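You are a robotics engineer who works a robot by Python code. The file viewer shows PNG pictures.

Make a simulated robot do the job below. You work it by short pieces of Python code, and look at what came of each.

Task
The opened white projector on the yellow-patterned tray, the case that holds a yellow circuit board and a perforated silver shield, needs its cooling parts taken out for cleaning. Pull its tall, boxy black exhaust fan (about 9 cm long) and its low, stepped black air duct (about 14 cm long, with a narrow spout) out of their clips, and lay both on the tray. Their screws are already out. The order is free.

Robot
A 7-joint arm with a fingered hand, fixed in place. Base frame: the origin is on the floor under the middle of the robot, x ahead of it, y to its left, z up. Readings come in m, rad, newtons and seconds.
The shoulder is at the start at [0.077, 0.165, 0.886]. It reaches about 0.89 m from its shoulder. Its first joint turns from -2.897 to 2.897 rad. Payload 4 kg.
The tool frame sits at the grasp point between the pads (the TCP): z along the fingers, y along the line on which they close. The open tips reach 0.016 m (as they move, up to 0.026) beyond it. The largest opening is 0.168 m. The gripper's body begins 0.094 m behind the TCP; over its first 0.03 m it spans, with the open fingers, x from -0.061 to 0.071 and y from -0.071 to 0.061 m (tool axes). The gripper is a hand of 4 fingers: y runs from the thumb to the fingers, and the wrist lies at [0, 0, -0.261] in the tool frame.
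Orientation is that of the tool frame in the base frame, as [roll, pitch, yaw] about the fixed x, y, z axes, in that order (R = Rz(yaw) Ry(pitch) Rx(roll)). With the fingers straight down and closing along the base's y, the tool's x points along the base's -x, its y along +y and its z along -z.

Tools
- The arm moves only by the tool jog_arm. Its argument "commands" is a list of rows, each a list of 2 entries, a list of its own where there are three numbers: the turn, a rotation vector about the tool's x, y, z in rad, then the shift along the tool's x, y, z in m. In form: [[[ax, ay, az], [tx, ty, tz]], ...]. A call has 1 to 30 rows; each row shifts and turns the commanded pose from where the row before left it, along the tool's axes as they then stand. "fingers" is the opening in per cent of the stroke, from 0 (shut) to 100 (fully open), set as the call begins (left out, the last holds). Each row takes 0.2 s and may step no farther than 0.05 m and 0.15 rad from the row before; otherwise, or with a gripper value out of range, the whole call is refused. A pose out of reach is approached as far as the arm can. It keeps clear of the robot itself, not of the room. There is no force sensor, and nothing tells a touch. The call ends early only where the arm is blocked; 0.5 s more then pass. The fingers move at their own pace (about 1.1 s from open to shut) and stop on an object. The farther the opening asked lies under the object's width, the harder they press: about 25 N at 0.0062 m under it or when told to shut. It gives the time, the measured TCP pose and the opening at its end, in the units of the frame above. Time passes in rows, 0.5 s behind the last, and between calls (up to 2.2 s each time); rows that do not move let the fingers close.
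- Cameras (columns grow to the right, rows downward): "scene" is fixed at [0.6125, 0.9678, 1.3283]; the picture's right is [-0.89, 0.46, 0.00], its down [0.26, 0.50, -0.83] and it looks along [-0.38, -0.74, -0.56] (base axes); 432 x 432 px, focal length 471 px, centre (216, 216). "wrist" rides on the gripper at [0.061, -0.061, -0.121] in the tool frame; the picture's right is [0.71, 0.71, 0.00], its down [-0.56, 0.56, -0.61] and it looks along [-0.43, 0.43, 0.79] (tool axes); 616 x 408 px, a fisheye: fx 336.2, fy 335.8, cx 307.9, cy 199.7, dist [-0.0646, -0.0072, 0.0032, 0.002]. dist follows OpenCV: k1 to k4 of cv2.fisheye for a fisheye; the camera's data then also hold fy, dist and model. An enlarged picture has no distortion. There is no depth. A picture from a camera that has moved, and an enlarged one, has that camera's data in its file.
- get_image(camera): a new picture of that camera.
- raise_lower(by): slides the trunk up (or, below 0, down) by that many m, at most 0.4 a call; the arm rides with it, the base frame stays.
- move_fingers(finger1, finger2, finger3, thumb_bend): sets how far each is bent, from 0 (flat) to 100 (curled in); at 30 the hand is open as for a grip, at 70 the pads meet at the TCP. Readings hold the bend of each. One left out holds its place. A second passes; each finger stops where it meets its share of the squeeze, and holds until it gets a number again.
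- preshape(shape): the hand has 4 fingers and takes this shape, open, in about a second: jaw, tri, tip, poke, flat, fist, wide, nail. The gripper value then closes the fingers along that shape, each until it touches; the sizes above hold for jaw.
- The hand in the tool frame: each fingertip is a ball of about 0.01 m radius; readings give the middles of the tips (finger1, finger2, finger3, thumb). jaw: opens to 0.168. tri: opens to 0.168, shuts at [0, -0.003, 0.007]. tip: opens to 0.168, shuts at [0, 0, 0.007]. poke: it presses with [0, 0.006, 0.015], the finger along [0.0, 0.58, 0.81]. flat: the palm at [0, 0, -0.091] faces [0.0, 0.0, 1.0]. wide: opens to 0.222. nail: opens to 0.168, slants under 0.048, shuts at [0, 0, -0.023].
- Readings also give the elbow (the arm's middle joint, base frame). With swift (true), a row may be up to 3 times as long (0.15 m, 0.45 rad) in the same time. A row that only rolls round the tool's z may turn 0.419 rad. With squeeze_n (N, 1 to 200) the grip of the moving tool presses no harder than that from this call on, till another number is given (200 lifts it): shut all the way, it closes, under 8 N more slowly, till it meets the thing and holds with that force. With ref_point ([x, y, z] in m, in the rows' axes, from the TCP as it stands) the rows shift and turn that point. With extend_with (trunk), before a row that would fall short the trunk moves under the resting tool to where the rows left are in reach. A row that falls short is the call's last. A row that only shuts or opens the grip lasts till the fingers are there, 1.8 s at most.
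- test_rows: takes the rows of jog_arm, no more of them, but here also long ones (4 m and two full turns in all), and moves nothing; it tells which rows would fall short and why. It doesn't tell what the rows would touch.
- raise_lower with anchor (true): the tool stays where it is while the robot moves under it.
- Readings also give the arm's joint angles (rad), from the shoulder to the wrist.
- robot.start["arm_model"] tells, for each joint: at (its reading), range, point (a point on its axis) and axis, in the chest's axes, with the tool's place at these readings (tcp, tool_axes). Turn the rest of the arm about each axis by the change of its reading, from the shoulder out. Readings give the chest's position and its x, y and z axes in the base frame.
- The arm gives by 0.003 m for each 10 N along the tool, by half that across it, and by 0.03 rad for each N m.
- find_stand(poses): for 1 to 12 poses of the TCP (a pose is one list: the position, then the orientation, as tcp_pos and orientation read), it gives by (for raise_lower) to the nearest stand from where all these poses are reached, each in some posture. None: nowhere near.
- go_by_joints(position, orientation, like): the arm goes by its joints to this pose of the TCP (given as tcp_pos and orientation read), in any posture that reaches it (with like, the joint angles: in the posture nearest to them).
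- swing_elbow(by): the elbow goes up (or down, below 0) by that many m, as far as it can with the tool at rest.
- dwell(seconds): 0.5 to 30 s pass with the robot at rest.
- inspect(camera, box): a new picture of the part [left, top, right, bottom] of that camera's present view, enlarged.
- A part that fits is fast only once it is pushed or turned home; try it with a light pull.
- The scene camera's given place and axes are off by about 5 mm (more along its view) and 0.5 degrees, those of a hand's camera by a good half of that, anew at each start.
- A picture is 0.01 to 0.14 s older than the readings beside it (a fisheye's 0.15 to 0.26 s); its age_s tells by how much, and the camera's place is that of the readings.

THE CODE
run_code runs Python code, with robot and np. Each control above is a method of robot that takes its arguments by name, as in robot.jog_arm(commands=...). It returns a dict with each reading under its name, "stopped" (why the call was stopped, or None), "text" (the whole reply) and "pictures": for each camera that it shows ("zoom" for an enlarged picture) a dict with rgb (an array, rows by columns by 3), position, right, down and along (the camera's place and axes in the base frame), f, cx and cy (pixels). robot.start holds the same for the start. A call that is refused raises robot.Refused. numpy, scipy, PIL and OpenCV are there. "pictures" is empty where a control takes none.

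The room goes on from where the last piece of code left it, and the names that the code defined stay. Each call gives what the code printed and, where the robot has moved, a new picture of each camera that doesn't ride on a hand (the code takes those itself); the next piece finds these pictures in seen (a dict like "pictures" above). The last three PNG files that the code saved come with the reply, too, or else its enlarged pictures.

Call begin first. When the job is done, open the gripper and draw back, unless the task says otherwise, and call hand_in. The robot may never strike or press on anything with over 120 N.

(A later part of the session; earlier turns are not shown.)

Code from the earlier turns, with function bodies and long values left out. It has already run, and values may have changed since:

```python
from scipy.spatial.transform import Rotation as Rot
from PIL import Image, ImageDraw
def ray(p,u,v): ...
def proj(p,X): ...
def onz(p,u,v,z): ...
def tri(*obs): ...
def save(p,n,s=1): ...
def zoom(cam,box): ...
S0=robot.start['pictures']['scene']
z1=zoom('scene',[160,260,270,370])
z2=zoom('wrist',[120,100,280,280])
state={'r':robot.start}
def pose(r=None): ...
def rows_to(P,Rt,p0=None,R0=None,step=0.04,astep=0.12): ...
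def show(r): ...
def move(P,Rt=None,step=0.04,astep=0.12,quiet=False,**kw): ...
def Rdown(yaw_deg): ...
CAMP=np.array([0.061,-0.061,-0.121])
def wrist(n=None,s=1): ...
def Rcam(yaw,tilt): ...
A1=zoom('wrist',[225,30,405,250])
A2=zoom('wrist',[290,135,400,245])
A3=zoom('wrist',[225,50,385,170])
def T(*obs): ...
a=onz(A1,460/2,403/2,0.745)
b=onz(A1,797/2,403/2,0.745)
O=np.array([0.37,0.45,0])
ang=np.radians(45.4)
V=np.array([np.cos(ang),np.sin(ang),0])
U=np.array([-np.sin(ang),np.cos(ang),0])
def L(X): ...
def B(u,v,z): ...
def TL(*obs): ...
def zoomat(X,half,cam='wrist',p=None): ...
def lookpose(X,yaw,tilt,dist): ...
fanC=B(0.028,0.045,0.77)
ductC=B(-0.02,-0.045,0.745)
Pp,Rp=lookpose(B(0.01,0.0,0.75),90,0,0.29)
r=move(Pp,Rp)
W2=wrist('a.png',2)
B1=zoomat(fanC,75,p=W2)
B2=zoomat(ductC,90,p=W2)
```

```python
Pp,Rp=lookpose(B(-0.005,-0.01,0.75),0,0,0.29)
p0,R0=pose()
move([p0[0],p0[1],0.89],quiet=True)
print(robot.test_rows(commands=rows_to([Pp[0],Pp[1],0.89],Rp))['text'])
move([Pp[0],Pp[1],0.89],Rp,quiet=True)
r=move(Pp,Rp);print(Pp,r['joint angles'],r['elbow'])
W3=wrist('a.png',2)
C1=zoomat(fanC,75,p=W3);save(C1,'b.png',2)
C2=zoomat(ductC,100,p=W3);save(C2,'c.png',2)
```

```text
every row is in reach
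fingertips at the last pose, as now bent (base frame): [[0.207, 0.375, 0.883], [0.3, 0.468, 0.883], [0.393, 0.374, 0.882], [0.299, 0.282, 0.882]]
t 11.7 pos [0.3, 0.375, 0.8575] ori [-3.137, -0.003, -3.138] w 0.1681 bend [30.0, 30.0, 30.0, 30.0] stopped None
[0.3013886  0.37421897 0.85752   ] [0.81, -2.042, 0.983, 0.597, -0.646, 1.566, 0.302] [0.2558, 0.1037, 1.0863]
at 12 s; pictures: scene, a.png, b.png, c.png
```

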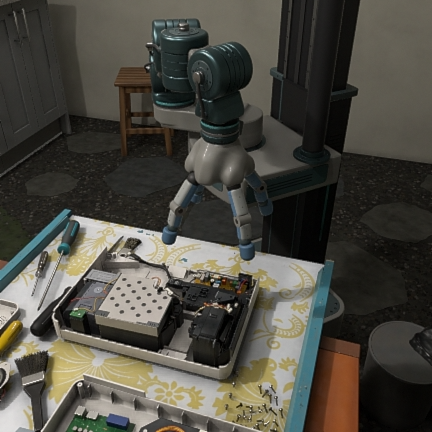

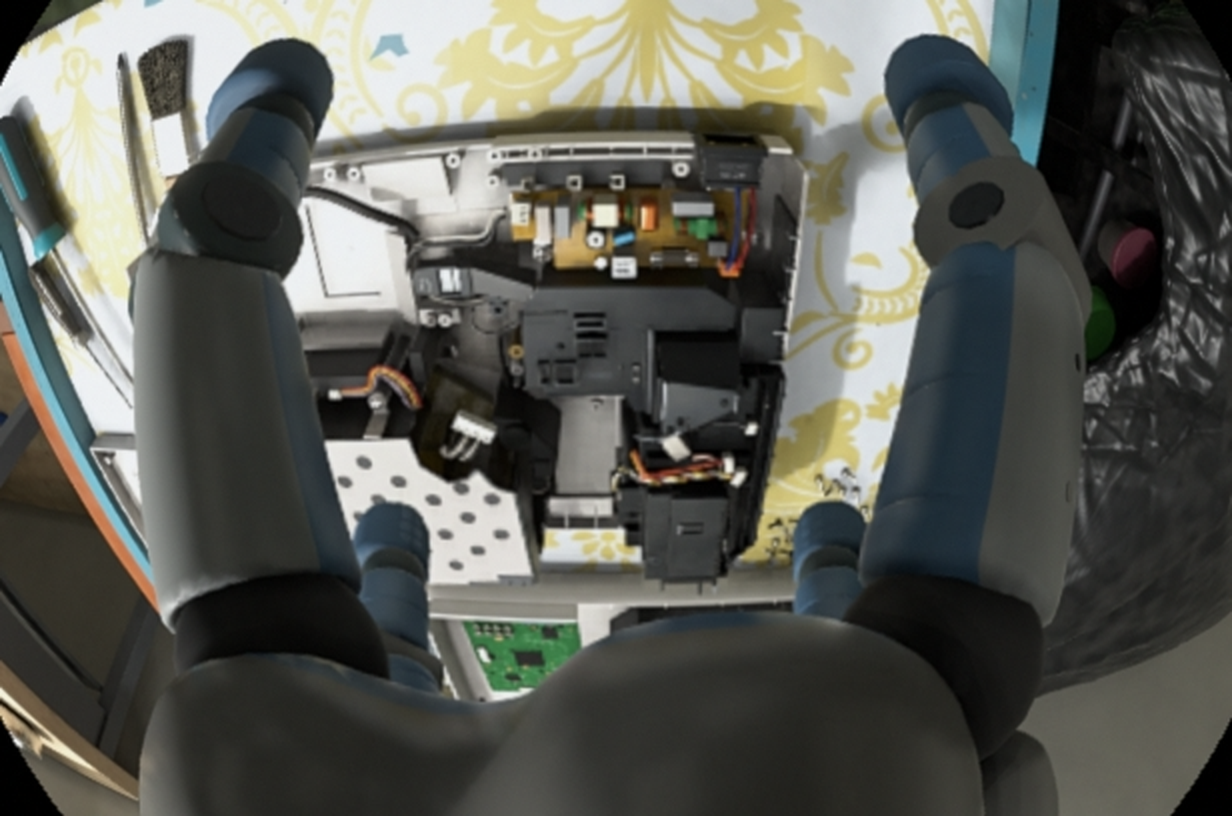

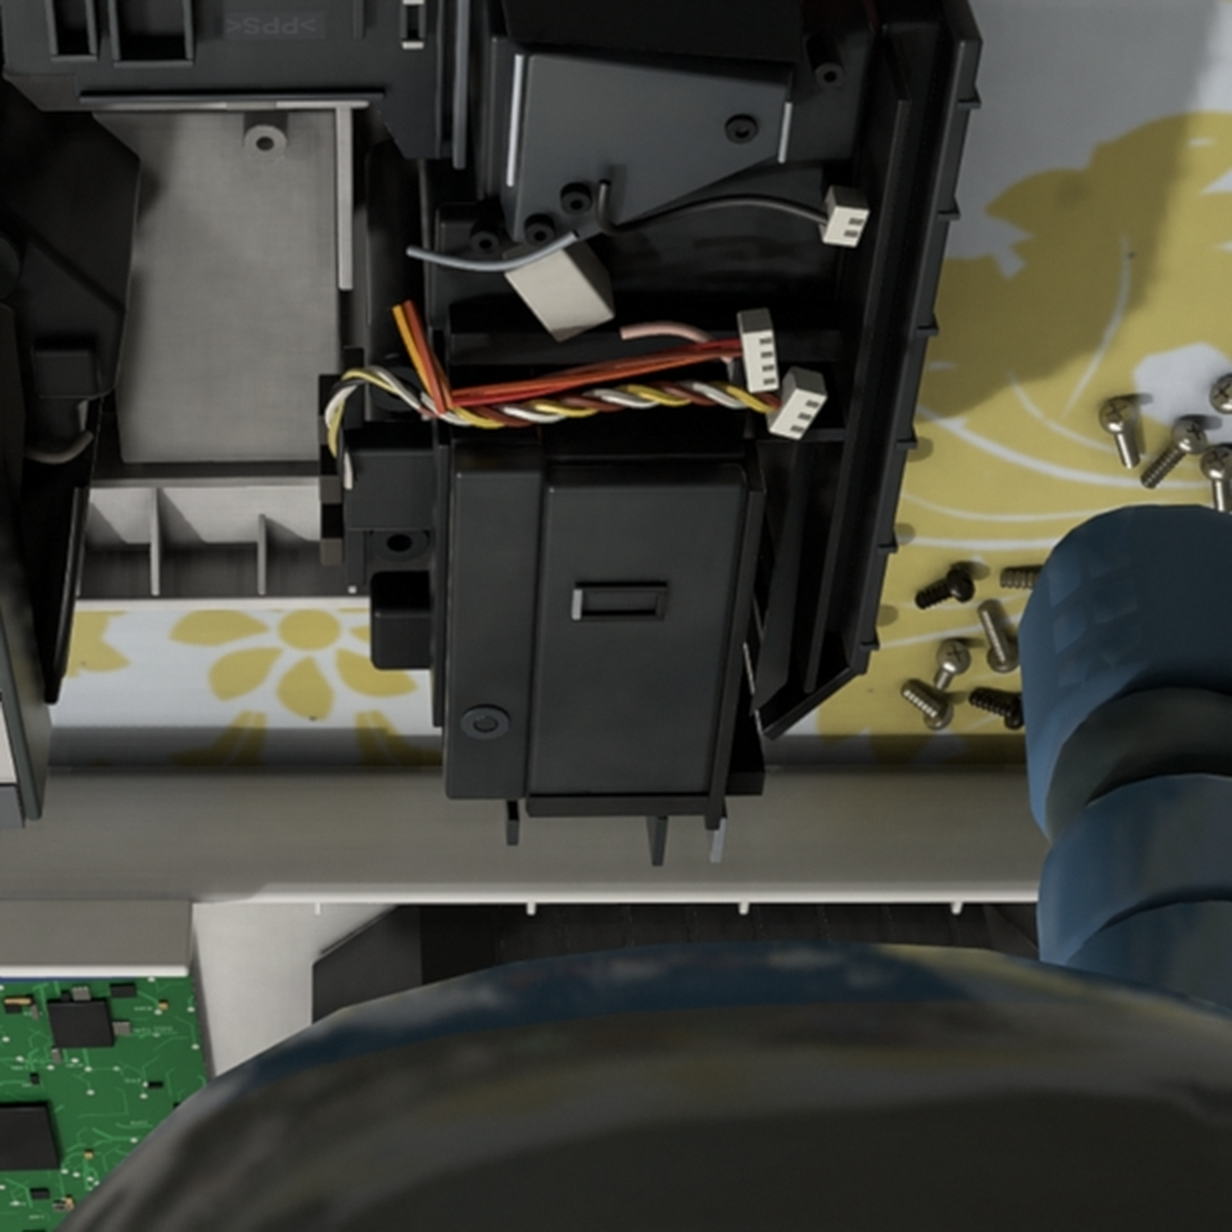

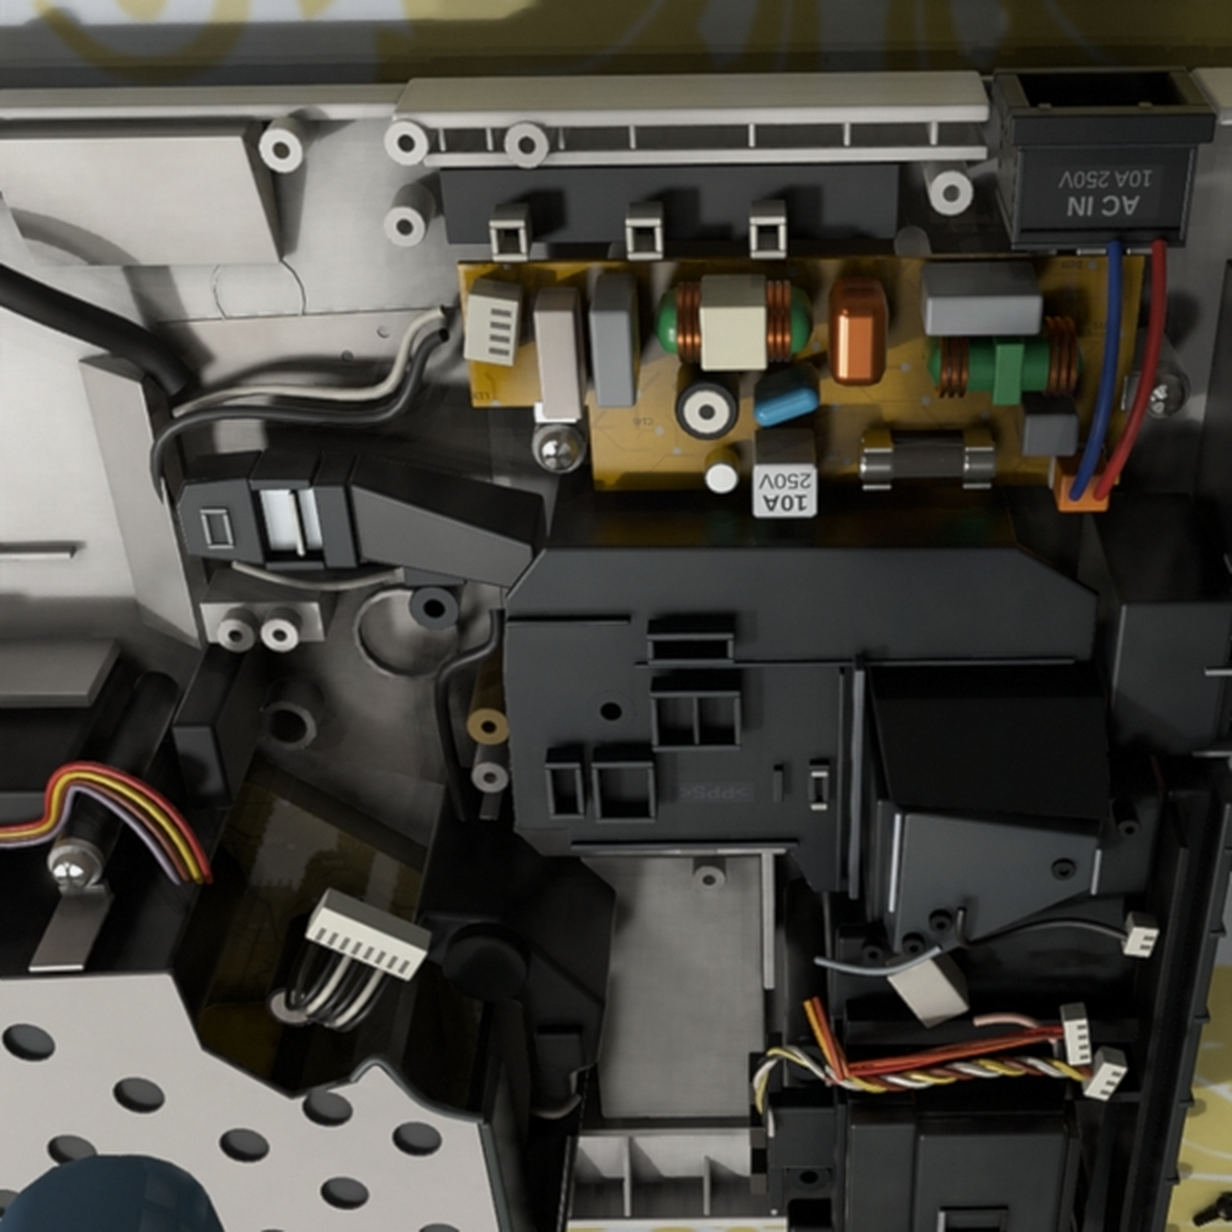

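```python
Pp,Rp=lookpose(B(0.02,0.01,0.76),-90,0,0.29)
p0,R0=pose()
move([p0[0],p0[1],0.89],quiet=True)
print(robot.test_rows(commands=rows_to([Pp[0],Pp[1],0.89],Rp))['text'])
move([Pp[0],Pp[1],0.89],Rp,quiet=True)
r=move(Pp,Rp);print(Pp,r['joint angles'],r['elbow'])
W4=wrist('a.png',2)
D1=zoomat(fanC,80,p=W4);save(D1,'b.png',2)
D2=zoomat(ductC,90,p=W4);save(D2,'c.png',2)
```

```text
every row is in reach
fingertips at the last pose, as now bent (base frame): [[0.299, 0.63, 0.884], [0.392, 0.537, 0.884], [0.299, 0.444, 0.883], [0.206, 0.536, 0.883]]
t 16.4 pos [0.298, 0.5361, 0.8665] ori [-3.141, -0.003, 1.576] w 0.1681 bend [30.0, 30.0, 30.0, 30.0] stopped None
[0.29763101 0.53631332 0.86752   ] [-0.105, -1.398, 1.042, 0.527, 0.527, 1.567, 0.972] [0.2447, 0.2618, 1.0912]
at 16 s; pictures: scene, a.png, b.png, c.png
```

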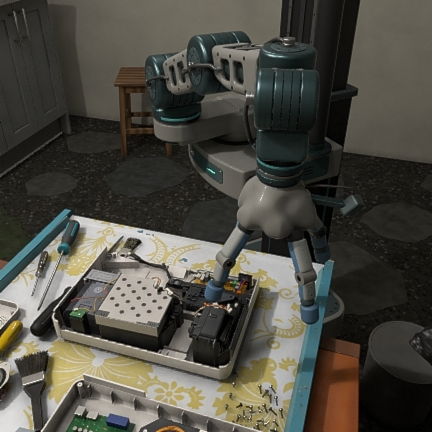

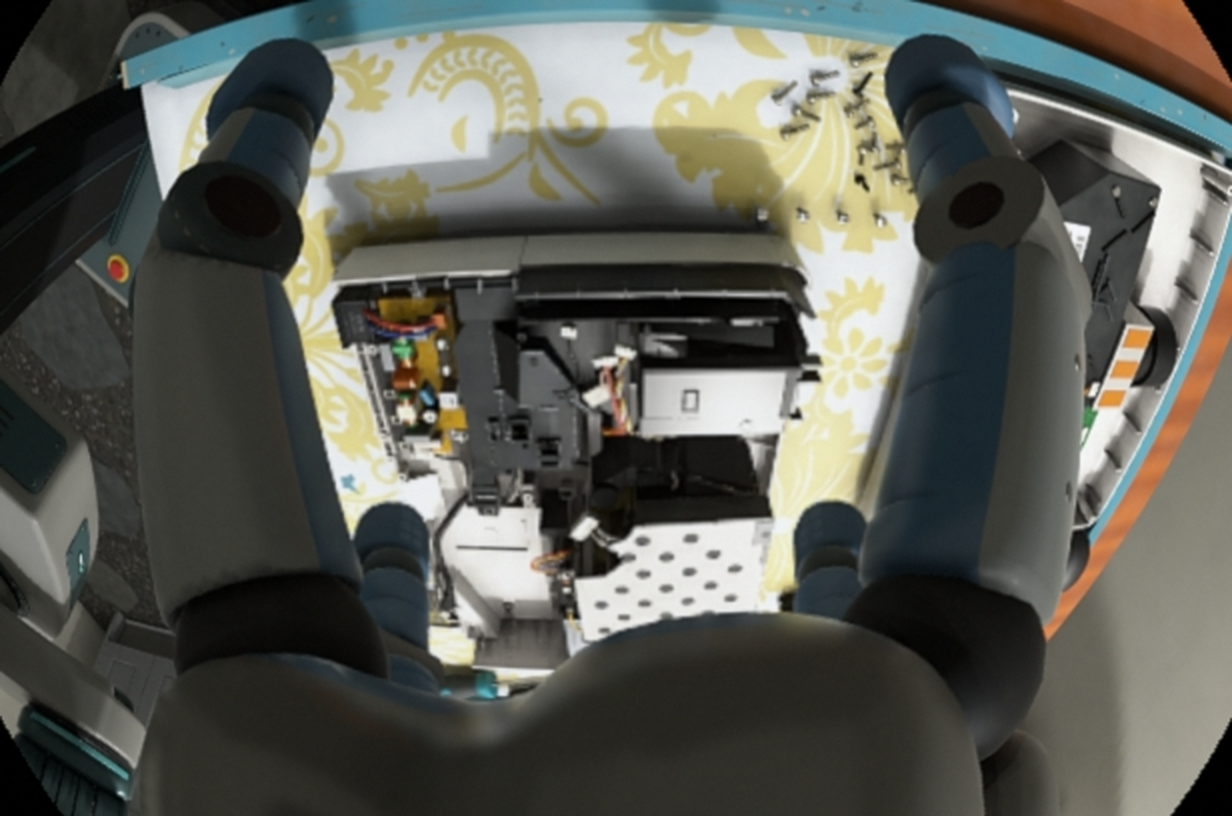

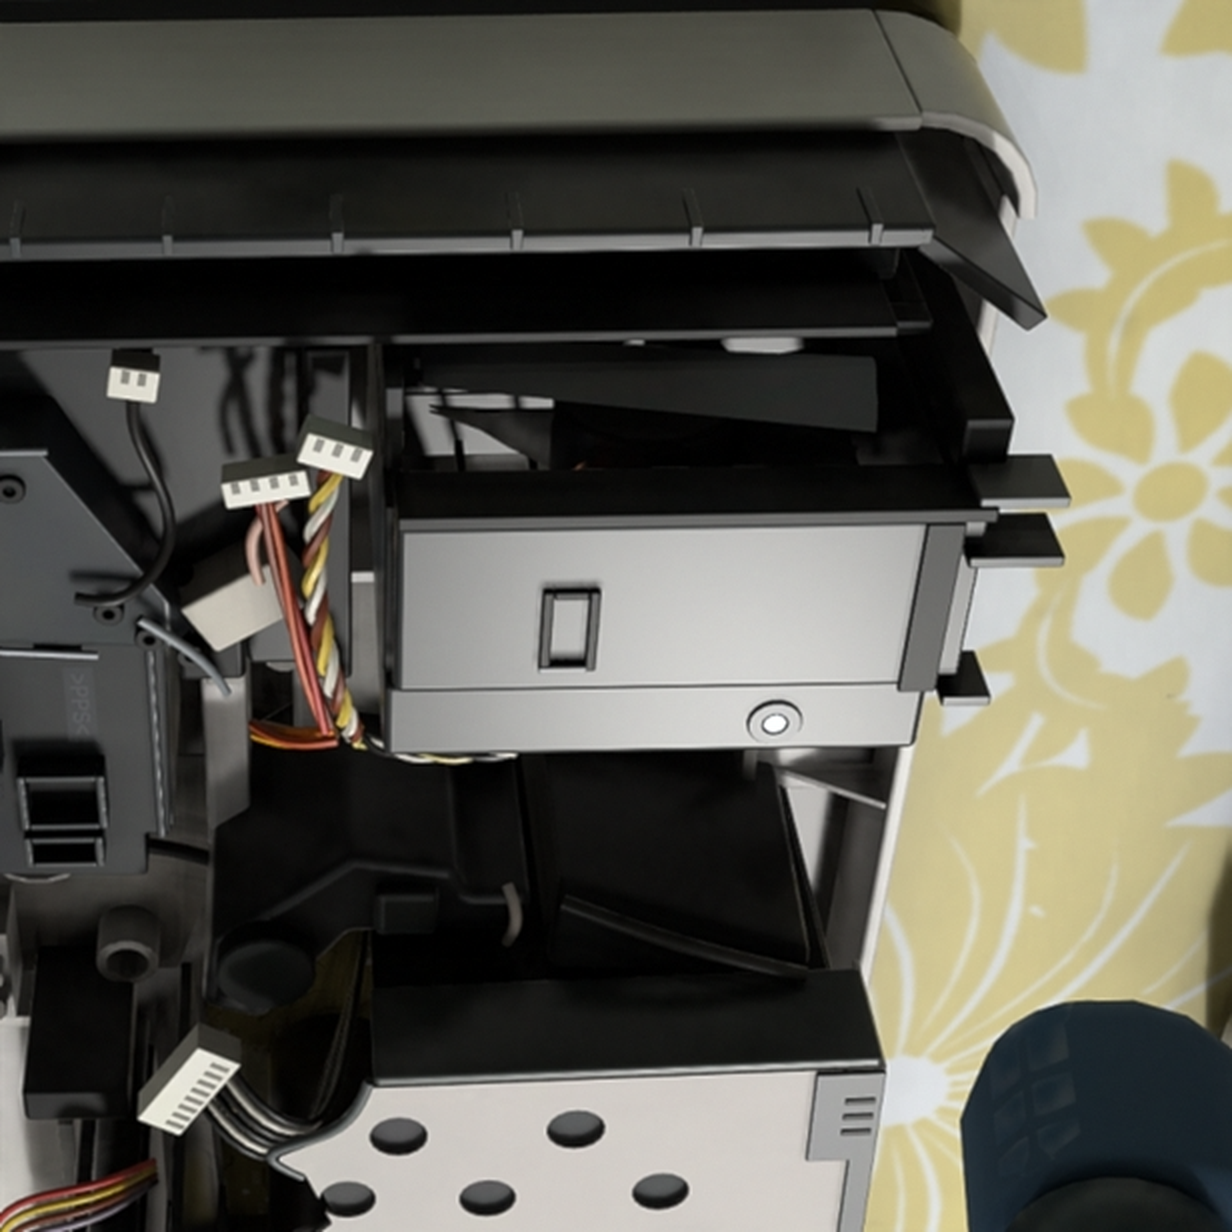

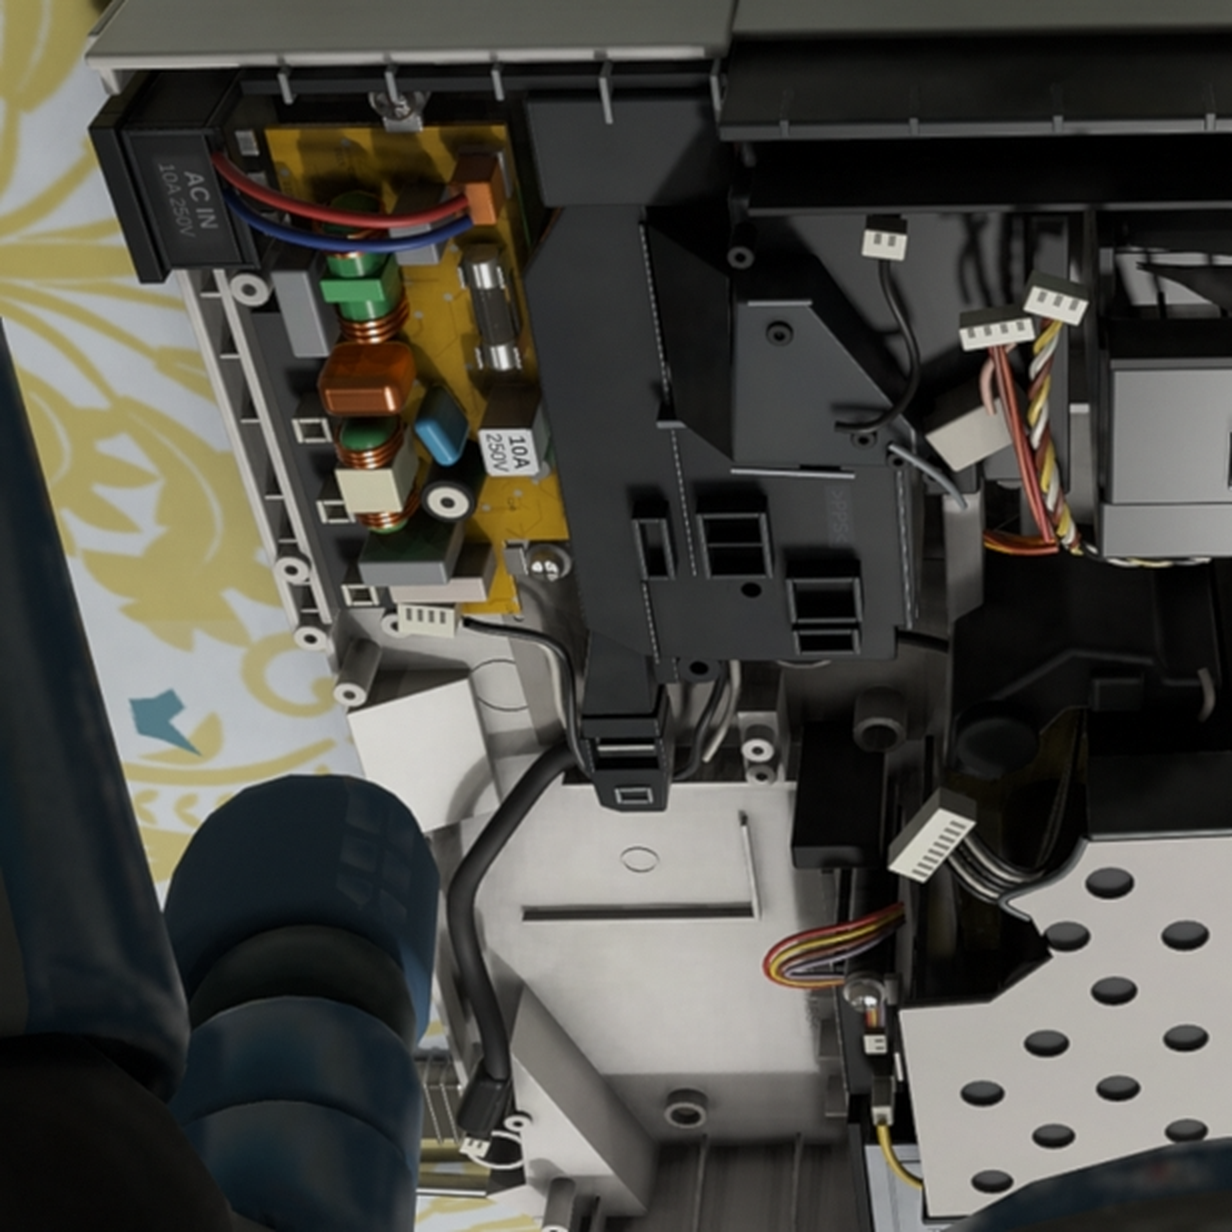

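```python
from scipy.optimize import least_squares
feat={
'fanrect':[(A1,793,943),(A2,680,664),(B1,650,650),(C1,620,600),(D1,569,628)],
'fanscrew':[(A1,712,1067),(A2,502,930),(B1,410,544),(C1,485,721),(D1,775,722)],
'wedge':[(A1,847,609),(A3,1023,787),(B1,1193,627),(B2,359,1078),(C1,741,128),(C2,1063,868),(D1,9,490),(D2,779,333)],
'ducthole':[(A1,495,548),(A3,531,701),(B2,451,595),(C2,611,711),(D2,751,590)],
'spoutrect':[(A1,210,411),(A3,132,510),(B2,694,152),(C2,217,528),(D2,633,795)],
'boss':[(A1,366,488),(A3,347,616),(B2,549,376),(C2,434,608),(D2,698,667)],
'cap':[(A1,570,301),(A3,635,355),(B2,773,671),(C2,707,411),(D2,449,501)],
'pa':[(A1,284,149),(A3,234,142),(B2,1055,237),(C2,281,149),(D2,348,693)],
'pb':[(A1,369,131),(A3,354,119),(B2,1048,376),(C2,406,142),(D2,311,637)],
'pc':[(A1,450,132),(A3,467,120),(B2,1018,484),(C2,526,144),(D2,291,569)],
'pd':[(A1,735,166),(A3,868,164),(B2,896,809),(C2,951,192),(D2,249,288)],
'wp':[(A1,243,526),(A3,179,670),(B2,504,169),(C2,280,633),(D2,757,749)],
}
for k,o in feat.items(): print(k,TL(*o))
def corr(p,x):
    M=np.array([p['right'],p['down'],p['along']]).T
    q=dict(p);q['position']=p['position']+M@x[:3]
    M2=M@Rot.from_rotvec(x[3:6]).as_matrix()
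    q['right'],q['down'],q['along']=M2.T
    return q
keys=list(feat)
X0=np.concatenate([T(*feat[k])[0] for k in keys])
def res(x):
    out=[]
    for i,k in enumerate(keys):
        for p,a,b in feat[k]:
            out+=list((proj(corr(p,x),x[6+3*i:9+3*i])-[a/2,b/2])/p['f']*0.3/0.0005)
    return np.array(out+list(x[:3]/0.003)+list(x[3:6]/0.005))
s=least_squares(res,np.r_[np.zeros(6),X0]);print(s.x[:6].round(4),np.sqrt(np.mean(s.fun**2)))
XC=s.x[:6]
def TC(*obs):
    X,e=T(*[(corr(p,XC) if p['position'][2]<1.3 else p,a,b) for p,a,b in obs]);return L(X),e
for k,o in feat.items(): print(k,TC(*o))
```

```text
fanrect (array([0.0313, 0.0429, 0.7765]), [0.0012, 0.0009, 0.003, 0.0008, 0.0018])
fanscrew (array([0.0159, 0.0681, 0.7749]), [0.0009, 0.0009, 0.0029, 0.0006, 0.0018])
wedge (array([ 0.0421, -0.0199,  0.7634]), [0.0015, 0.0016, 0.0031, 0.003, 0.0006, 0.0005, 0.0021, 0.0022])
ducthole (array([-0.0265, -0.0324,  0.7389]), [0.0013, 0.0014, 0.0033, 0.0009, 0.0021])
spoutrect (array([-0.0847, -0.0601,  0.7308]), [0.0017, 0.0016, 0.0033, 0.0011, 0.0023])
boss (array([-0.0539, -0.045 ,  0.7286]), [0.0011, 0.0016, 0.0034, 0.001, 0.0024])
cap (array([-0.0106, -0.0803,  0.7346]), [0.0016, 0.0017, 0.0036, 0.001, 0.002])
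pa (array([-0.0688, -0.1122,  0.7195]), [0.0016, 0.0018, 0.0036, 0.0011, 0.0025])
pb (array([-0.0508, -0.1142,  0.7236]), [0.0019, 0.0018, 0.0037, 0.0011, 0.0022])
pc (array([-0.0345, -0.1139,  0.7237]), [0.0018, 0.0018, 0.0039, 0.001, 0.0023])
pd (array([ 0.0233, -0.1074,  0.7235]), [0.0017, 0.0019, 0.004, 0.0012, 0.0023])
wp (array([-0.0804, -0.0375,  0.7235]), [0.0016, 0.0015, 0.0032, 0.001, 0.0023])
[-0.0007  0.0003  0.0055 -0.0038  0.0089  0.0066] 0.6791705371311276
fanrect (array([0.032 , 0.0431, 0.7779]), [0.0002, 0.0006, 0.0007, 0.0005, 0.0009])
fanscrew (array([0.0169, 0.0678, 0.7763]), [0.0005, 0.0005, 0.0006, 0.0005, 0.0009])
wedge (array([ 0.0425, -0.0186,  0.7651]), [0.0005, 0.0004, 0.0007, 0.0007, 0.0004, 0.0003, 0.0008, 0.0008])
ducthole (array([-0.0242, -0.0306,  0.7408]), [0.0001, 0.0001, 0.0004, 0.0005, 0.0005])
spoutrect (array([-0.081 , -0.0579,  0.7327]), [0.0003, 0.0002, 0.0002, 0.0007, 0.0002])
boss (array([-0.051 , -0.043 ,  0.7307]), [0.0004, 0.0002, 0.0004, 0.0004, 0.0005])
cap (array([-0.0086, -0.0773,  0.7367]), [0.0001, 0.0002, 0.0003, 0.0003, 0.0002])
pa (array([-0.0653, -0.1086,  0.7218]), [0.0001, 0.0003, 0.0002, 0.0005, 0.0001])
pb (array([-0.0477, -0.1106,  0.7258]), [0.0003, 0.0002, 0.0002, 0.0004, 0.0001])
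pc (array([-0.0318, -0.1103,  0.726 ]), [0.0003, 0.0002, 0.0004, 0.0003, 0.0001])
pd (array([ 0.0248, -0.1038,  0.726 ]), [0.0002, 0.0005, 0.0006, 0.0003, 0.0003])
wp (array([-0.0768, -0.0358,  0.7257]), [0.0003, 0.0002, 0.0002, 0.0008, 0.0002])
at 16 s; pictures: none, as the robot has not moved
```

```python
pts={
'fan top BL':[(A2,575,445),(B1,815,582),(C1,548,485),(D1,390,688)],
'fan top BR':[(A2,835,443),(B1,828,725),(C1,745,487),(D1,403,530)],
'step BL':[(A2,452,435),(B1,815,500),(C1,455,472),(D1,388,750)],
'step FL':[(A2,455,1102),(B1,258,512),(C1,448,797),(D1,915,745)],
'rim B':[(A2,855,445),(C1,757,490),(D1,400,520)],
'rim F':[(A2,838,1140),(C1,713,828),(D1,997,516)],
'plate top F':[(A2,432,998),(B1,338,468),(C1,437,724)],
'block FL':[(A2,300,697),(B1,575,318),(C1,345,528)],
'block FR':[(A2,415,697),(B1,588,396),(C1,432,528)],
'block2 FL':[(A2,340,963),(B1,347,358),(C1,375,667)],
'clip':[(A2,275,800),(B1,477,282),(C1,330,562)],
'fan boss':[(A2,370,759),(B1,526,347),(C1,399,542)],
'louv1':[(A2,1040,943),(C1,870,645),(D1,877,236)],
'louv2':[(A2,1048,748),(C1,888,547),(D1,697,238)],
'louv in':[(A2,958,987),(C1,812,690),(D1,893,330)],
'slat':[(A2,882,985),(C1,757,712),(D1,877,430)],
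'tab':[(A2,760,1225),(B1,198,710),(C1,657,863),(D1,1062,562)],
'conn3':[(A2,900,358),(B1,890,730),(C1,800,410),(D1,335,455)],
'conn4':[(A2,842,272),(B1,953,692),(C1,762,360),(D1,265,490)],
'conn2':[(A2,938,100),(B1,1072,703),(C1,845,225),(D1,133,383)],
'd BL':[(A3,470,497),(B2,660,537),(C2,550,547)],
'd BR':[(A3,952,495),(B2,612,945),(C2,1015,547),(D2,527,275)],
'd R B':[(A3,1036,550),(B2,557,987),(C2,1097,597),(D2,562,207)],
'd R F':[(A3,1036,633),(B2,485,992),(C2,1092,662),(D2,645,207)],
'd FL':[(A3,422,860),(B2,287,490),(C2,515,828),(D2,895,658)],
'd rib L':[(A3,480,880),(B2,265,543),(C2,573,846)],
'd rib R':[(A3,730,877),(C2,795,846)],
'd tip':[(A3,752,945),(B2,195,780),(C2,815,890)],
'tall rib B':[(A3,795,625),(B2,508,835),(C2,860,668)],
'tall rib F':[(A3,795,915),(B2,215,835),(C2,855,897)],
'bar':[(A3,715,912),(B2,225,712)],
'bar sq':[(A3,618,932),(B2,202,630)],
'10A':[(A3,714,445),(B2,683,738),(C2,785,490),(D2,508,452)],
'scap':[(A3,648,461),(B2,670,655),(C2,721,477)],
'pscrew':[(A3,484,445),(B2,705,497),(C2,557,450),(D2,545,567)],
'pcb':[(A3,517,398),(B2,762,520),(C2,592,407),(D2,520,541)],
'fuse':[(A3,855,440),(B2,660,820),(C2,928,460),(D2,492,312)],
'gold':[(A3,395,767),(B2,382,423),(C2,487,726)],
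'bigconn':[(A3,255,912),(B2,237,410),(C2,365,950),(D2,930,845)],
'rectbig':[(A3,621,690),(B2,455,692),(C2,697,718),(D2,735,545)],
'bay post':[(A3,630,986),(B2,145,639),(C2,708,878)],
'shield corner':[(A3,42,882),(B2,297,242),(C2,180,977),(D2,990,1000)],
'screw':[(A1,1112,1055),(C1,1117,412)],
}
for k,o in pts.items(): print(k,*TC(*o))
```

```text
fan top BL [0.0227 0.0239 0.777 ] [0.0005, 0.0007, 0.0004, 0.001]
fan top BR [0.0452 0.0242 0.7774] [0.0003, 0.0007, 0.0006, 0.0005]
step BL [0.0121 0.0234 0.7754] [0.0003, 0.0005, 0.0003, 0.0005]
step FL [0.0127 0.084  0.7756] [0.0008, 0.0009, 0.0005, 0.0005]
rim B [0.0469 0.0238 0.7787] [0.0005, 0.0, 0.0005]
rim F [0.0473 0.0868 0.7793] [0.0007, 0.0004, 0.0005]
plate top F [0.0115 0.0764 0.7694] [0.0003, 0.0006, 0.0004]
block FL [-3.000e-04  5.060e-02  7.587e-01] [0.0002, 0.0006, 0.0004]
block FR [0.0107 0.0506 0.7589] [0.0003, 0.0007, 0.0005]
block2 FL [0.0036 0.076  0.7603] [0.0003, 0.0007, 0.0005]
clip [-0.0023  0.0616  0.7545] [0.0002, 0.0006, 0.0005]
fan boss [0.0067 0.0575 0.7549] [0.0003, 0.0007, 0.0005]
louv1 [0.0698 0.0748 0.7594] [0.0007, 0.0005, 0.0005]
louv2 [0.0698 0.0558 0.7593] [0.0008, 0.0004, 0.0005]
louv in [0.0613 0.0771 0.7648] [0.001, 0.0005, 0.0008]
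slat [0.0528 0.075  0.7704] [0.0009, 0.0008, 0.0006]
tab [0.0404 0.0955 0.7779] [0.0007, 0.0007, 0.0007, 0.0007]
conn3 [0.0516 0.0174 0.7722] [0.0005, 0.0007, 0.0006, 0.0009]
conn4 [0.0465 0.0099 0.7714] [0.0005, 0.0008, 0.0007, 0.0009]
conn2 [ 0.0557 -0.0042  0.7644] [0.0004, 0.0007, 0.0004, 0.0008]
d BL [-0.0318 -0.0581  0.7392] [0.0006, 0.0003, 0.0007]
d BR [ 0.036  -0.0579  0.7417] [0.0003, 0.001, 0.0008, 0.0006]
d R B [ 0.0475 -0.0505  0.7412] [0.0004, 0.0009, 0.0007, 0.0004]
d R F [ 0.0478 -0.0393  0.7415] [0.0004, 0.0008, 0.0006, 0.0005]
d FL [-0.0405 -0.0084  0.7404] [0.0002, 0.0002, 0.0003, 0.0003]
d rib L [-0.032  -0.0051  0.7401] [0.0002, 0.0007, 0.001]
d rib R [ 0.0044 -0.0053  0.742 ] [0.0, 0.0]
d tip [0.0075 0.0051 0.7392] [0.0004, 0.0008, 0.0008]
tall rib B [ 0.0136 -0.0404  0.7446] [0.0001, 0.0001, 0.0001]
tall rib F [0.0135 0.0014 0.745 ] [0.0014, 0.0012, 0.0012]
bar [2.800e-03 6.000e-04 7.275e-01] [0.0002, 0.0002]
bar sq [-0.012   0.0035  0.7283] [0.0001, 0.0001]
10A [ 0.0022 -0.0657  0.7378] [0.0004, 0.0005, 0.0004, 0.0006]
scap [-0.0068 -0.064   0.7294] [0.0002, 0.0003, 0.0004]
pscrew [-0.0308 -0.067   0.7269] [0.0002, 0.0005, 0.0004, 0.0006]
pcb [-0.0261 -0.0732  0.7257] [0.0004, 0.0022, 0.0011, 0.0022]
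fuse [ 0.023  -0.0665  0.7301] [0.0003, 0.0007, 0.0005, 0.0006]
gold [-0.0448 -0.0212  0.7303] [0.0002, 0.0001, 0.0003]
bigconn [-0.062  -0.0023  0.7621] [0.0003, 0.0007, 0.0008, 0.0007]
rectbig [-0.0112 -0.0318  0.7447] [0.0001, 0.0005, 0.0006, 0.0005]
bay post [-0.0103  0.0118  0.728 ] [0.0001, 0.0003, 0.0003]
shield corner [-0.0876 -0.0037  0.7724] [0.0042, 0.0049, 0.0016, 0.01]
screw [0.1221 0.0905 0.7   ] [0.0002, 0.0002]
at 16 s; pictures: none, as the robot has not moved
```

```python
p0,R0=pose()
move([p0[0],p0[1],0.89],quiet=True)
RF=Rdown(45.4)
r=move(B(0.03,0.052,0.88),RF);print(r['joint angles'],r['elbow'])
r=robot.preshape(shape='tip');state['r']=r;print(r['text'])
Z=[[[0,0,0],[0,0,0]]]
def grip(pct,n=1,**kw):
    r=robot.jog_arm(commands=Z*n,fingers=pct,**kw);state['r']=r;print('grip',pct,'w',r['width'],r['bend'],r['fingertips']);return r
for pc in (45,35,22): grip(pc)
W5=wrist('a.png',2)
S5=zoom('scene',[140,170,290,320]);save(S5,'b.png',2)
```

```text
t 21.5 pos [0.3873, 0.5096, 0.8802] ori [-3.14, -0.009, -2.346] w 0.1681 bend [30.0, 30.0, 30.0, 30.0] stopped None
[-0.066, -1.215, 1.007, 0.559, 0.157, 1.583, -1.244] [0.2959, 0.2395, 1.1044]
clock: 22.4
tcp_pos: [0.3874, 0.5097, 0.8799]
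orientation: [-3.139, -0.006, -2.35]
width: 0.1681
shape: tip
bend: [7.0, 30.0, 7.0, 30.0]
fingertips: [[0.122, 0.0001, -0.0101], [-0.0007, 0.0934, 0.0069], [-0.1216, -0.0007, -0.0106], [-0.0011, -0.0929, 0.0072]]
joint angles: [-0.066, -1.215, 1.005, 0.562, 0.159, 1.58, -1.241]
elbow: [0.2934, 0.241, 1.1035]
trunk travel left (down, up): [-0.478, 0.112]
chest position: [0.0009, 0.0008, 0.9953]
chest axes: [[1.0, 0.0, 0.0], [0.0, 1.0, -0.0002], [0.0, 0.0002, 1.0]]
grip 45 w 0.0731 [5.0, 54.0, 5.0, 53.0] [[0.123, -0.0004, -0.0123], [0.0003, 0.0442, 0.0053], [-0.1226, 0.0003, -0.0121], [0.0002, -0.0445, 0.0059]]
grip 35 w 0.056 [4.0, 58.0, 4.0, 57.0] [[0.1239, 0.0, -0.0134], [0.0001, 0.0354, 0.006], [-0.1239, -0.0001, -0.0136], [0.0001, -0.0373, 0.0062]]
grip 22 w 0.0375 [4.0, 62.0, 4.0, 61.0] [[0.1239, 0.0, -0.0134], [0.0001, 0.0257, 0.0066], [-0.1239, -0.0001, -0.0136], [0.0, -0.0283, 0.0066]]
at 27 s; pictures: scene, a.png, b.png
```

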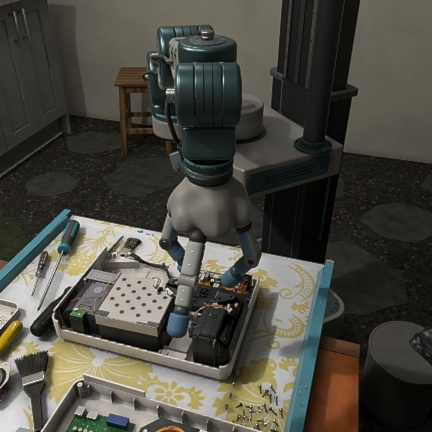

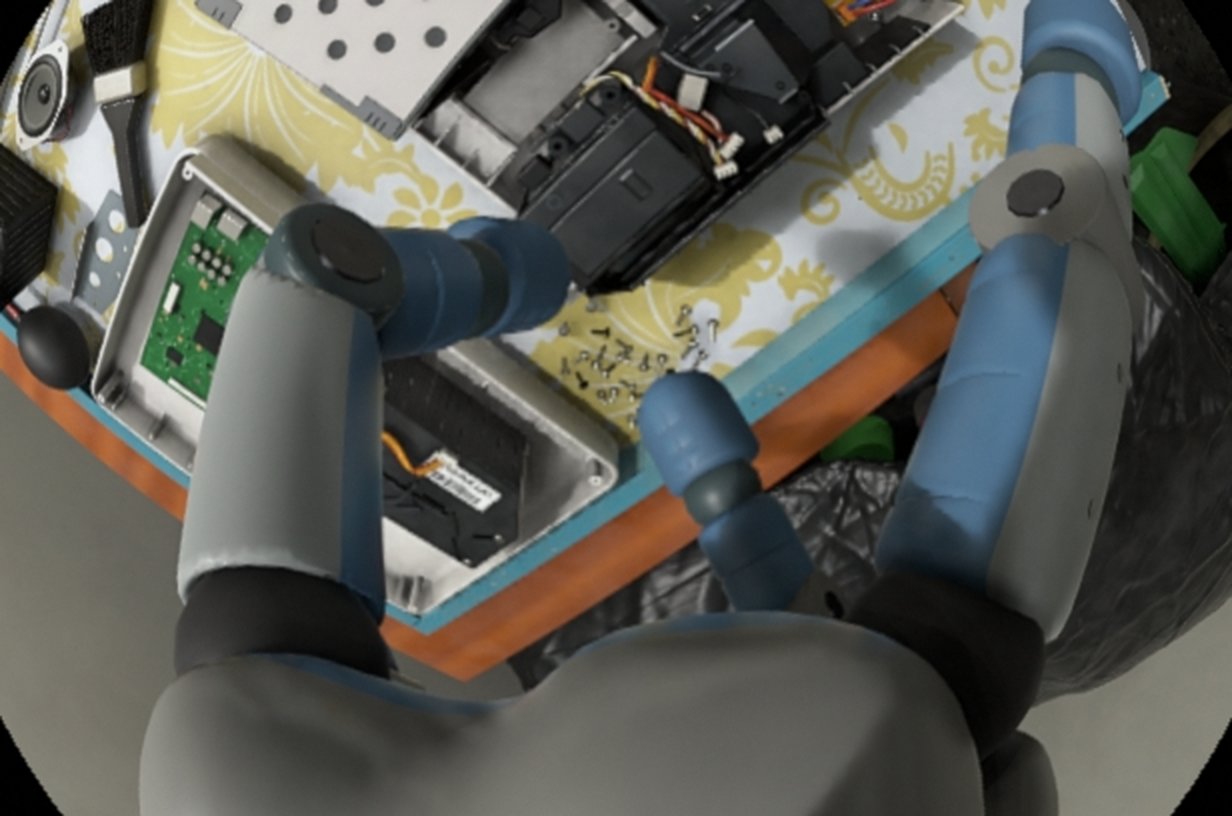

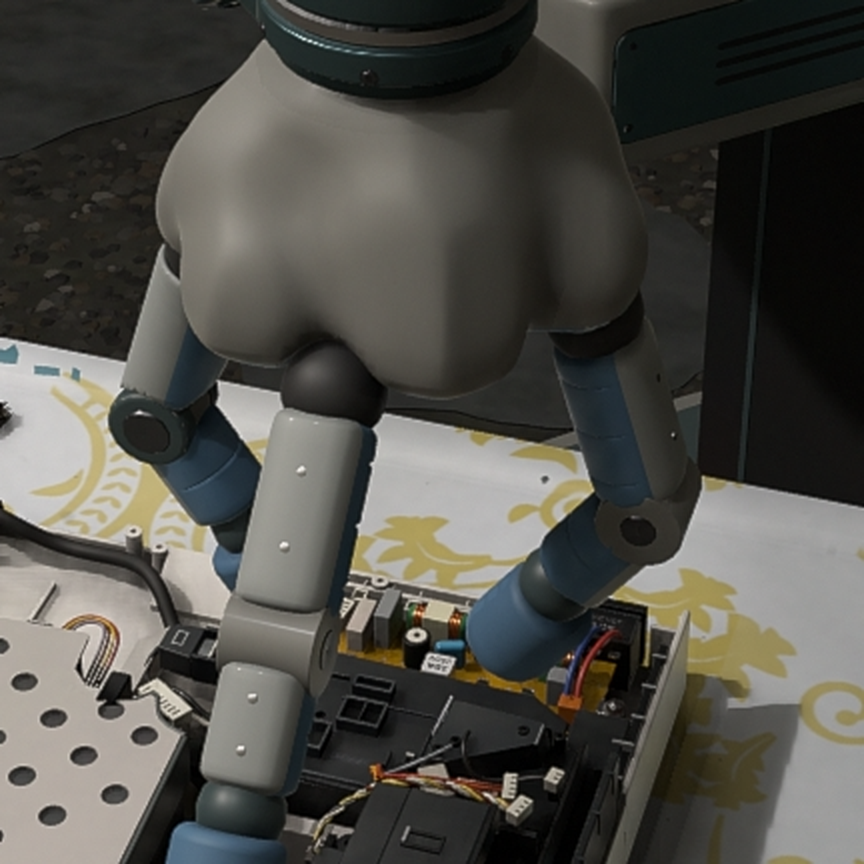

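```python
def bright(p,n,s=2,g=0.5,crop=None):
    a=(255*(p['rgb']/255.)**g).astype(np.uint8)
    im=Image.fromarray(a).resize((int(a.shape[1]*s),int(a.shape[0]*s)),Image.LANCZOS)
    im.save(n)
bright(A2,'a.png');bright(D1,'b.png');bright(C1,'c.png')
```

```text
at 27 s; pictures: a.png, b.png, c.png
```

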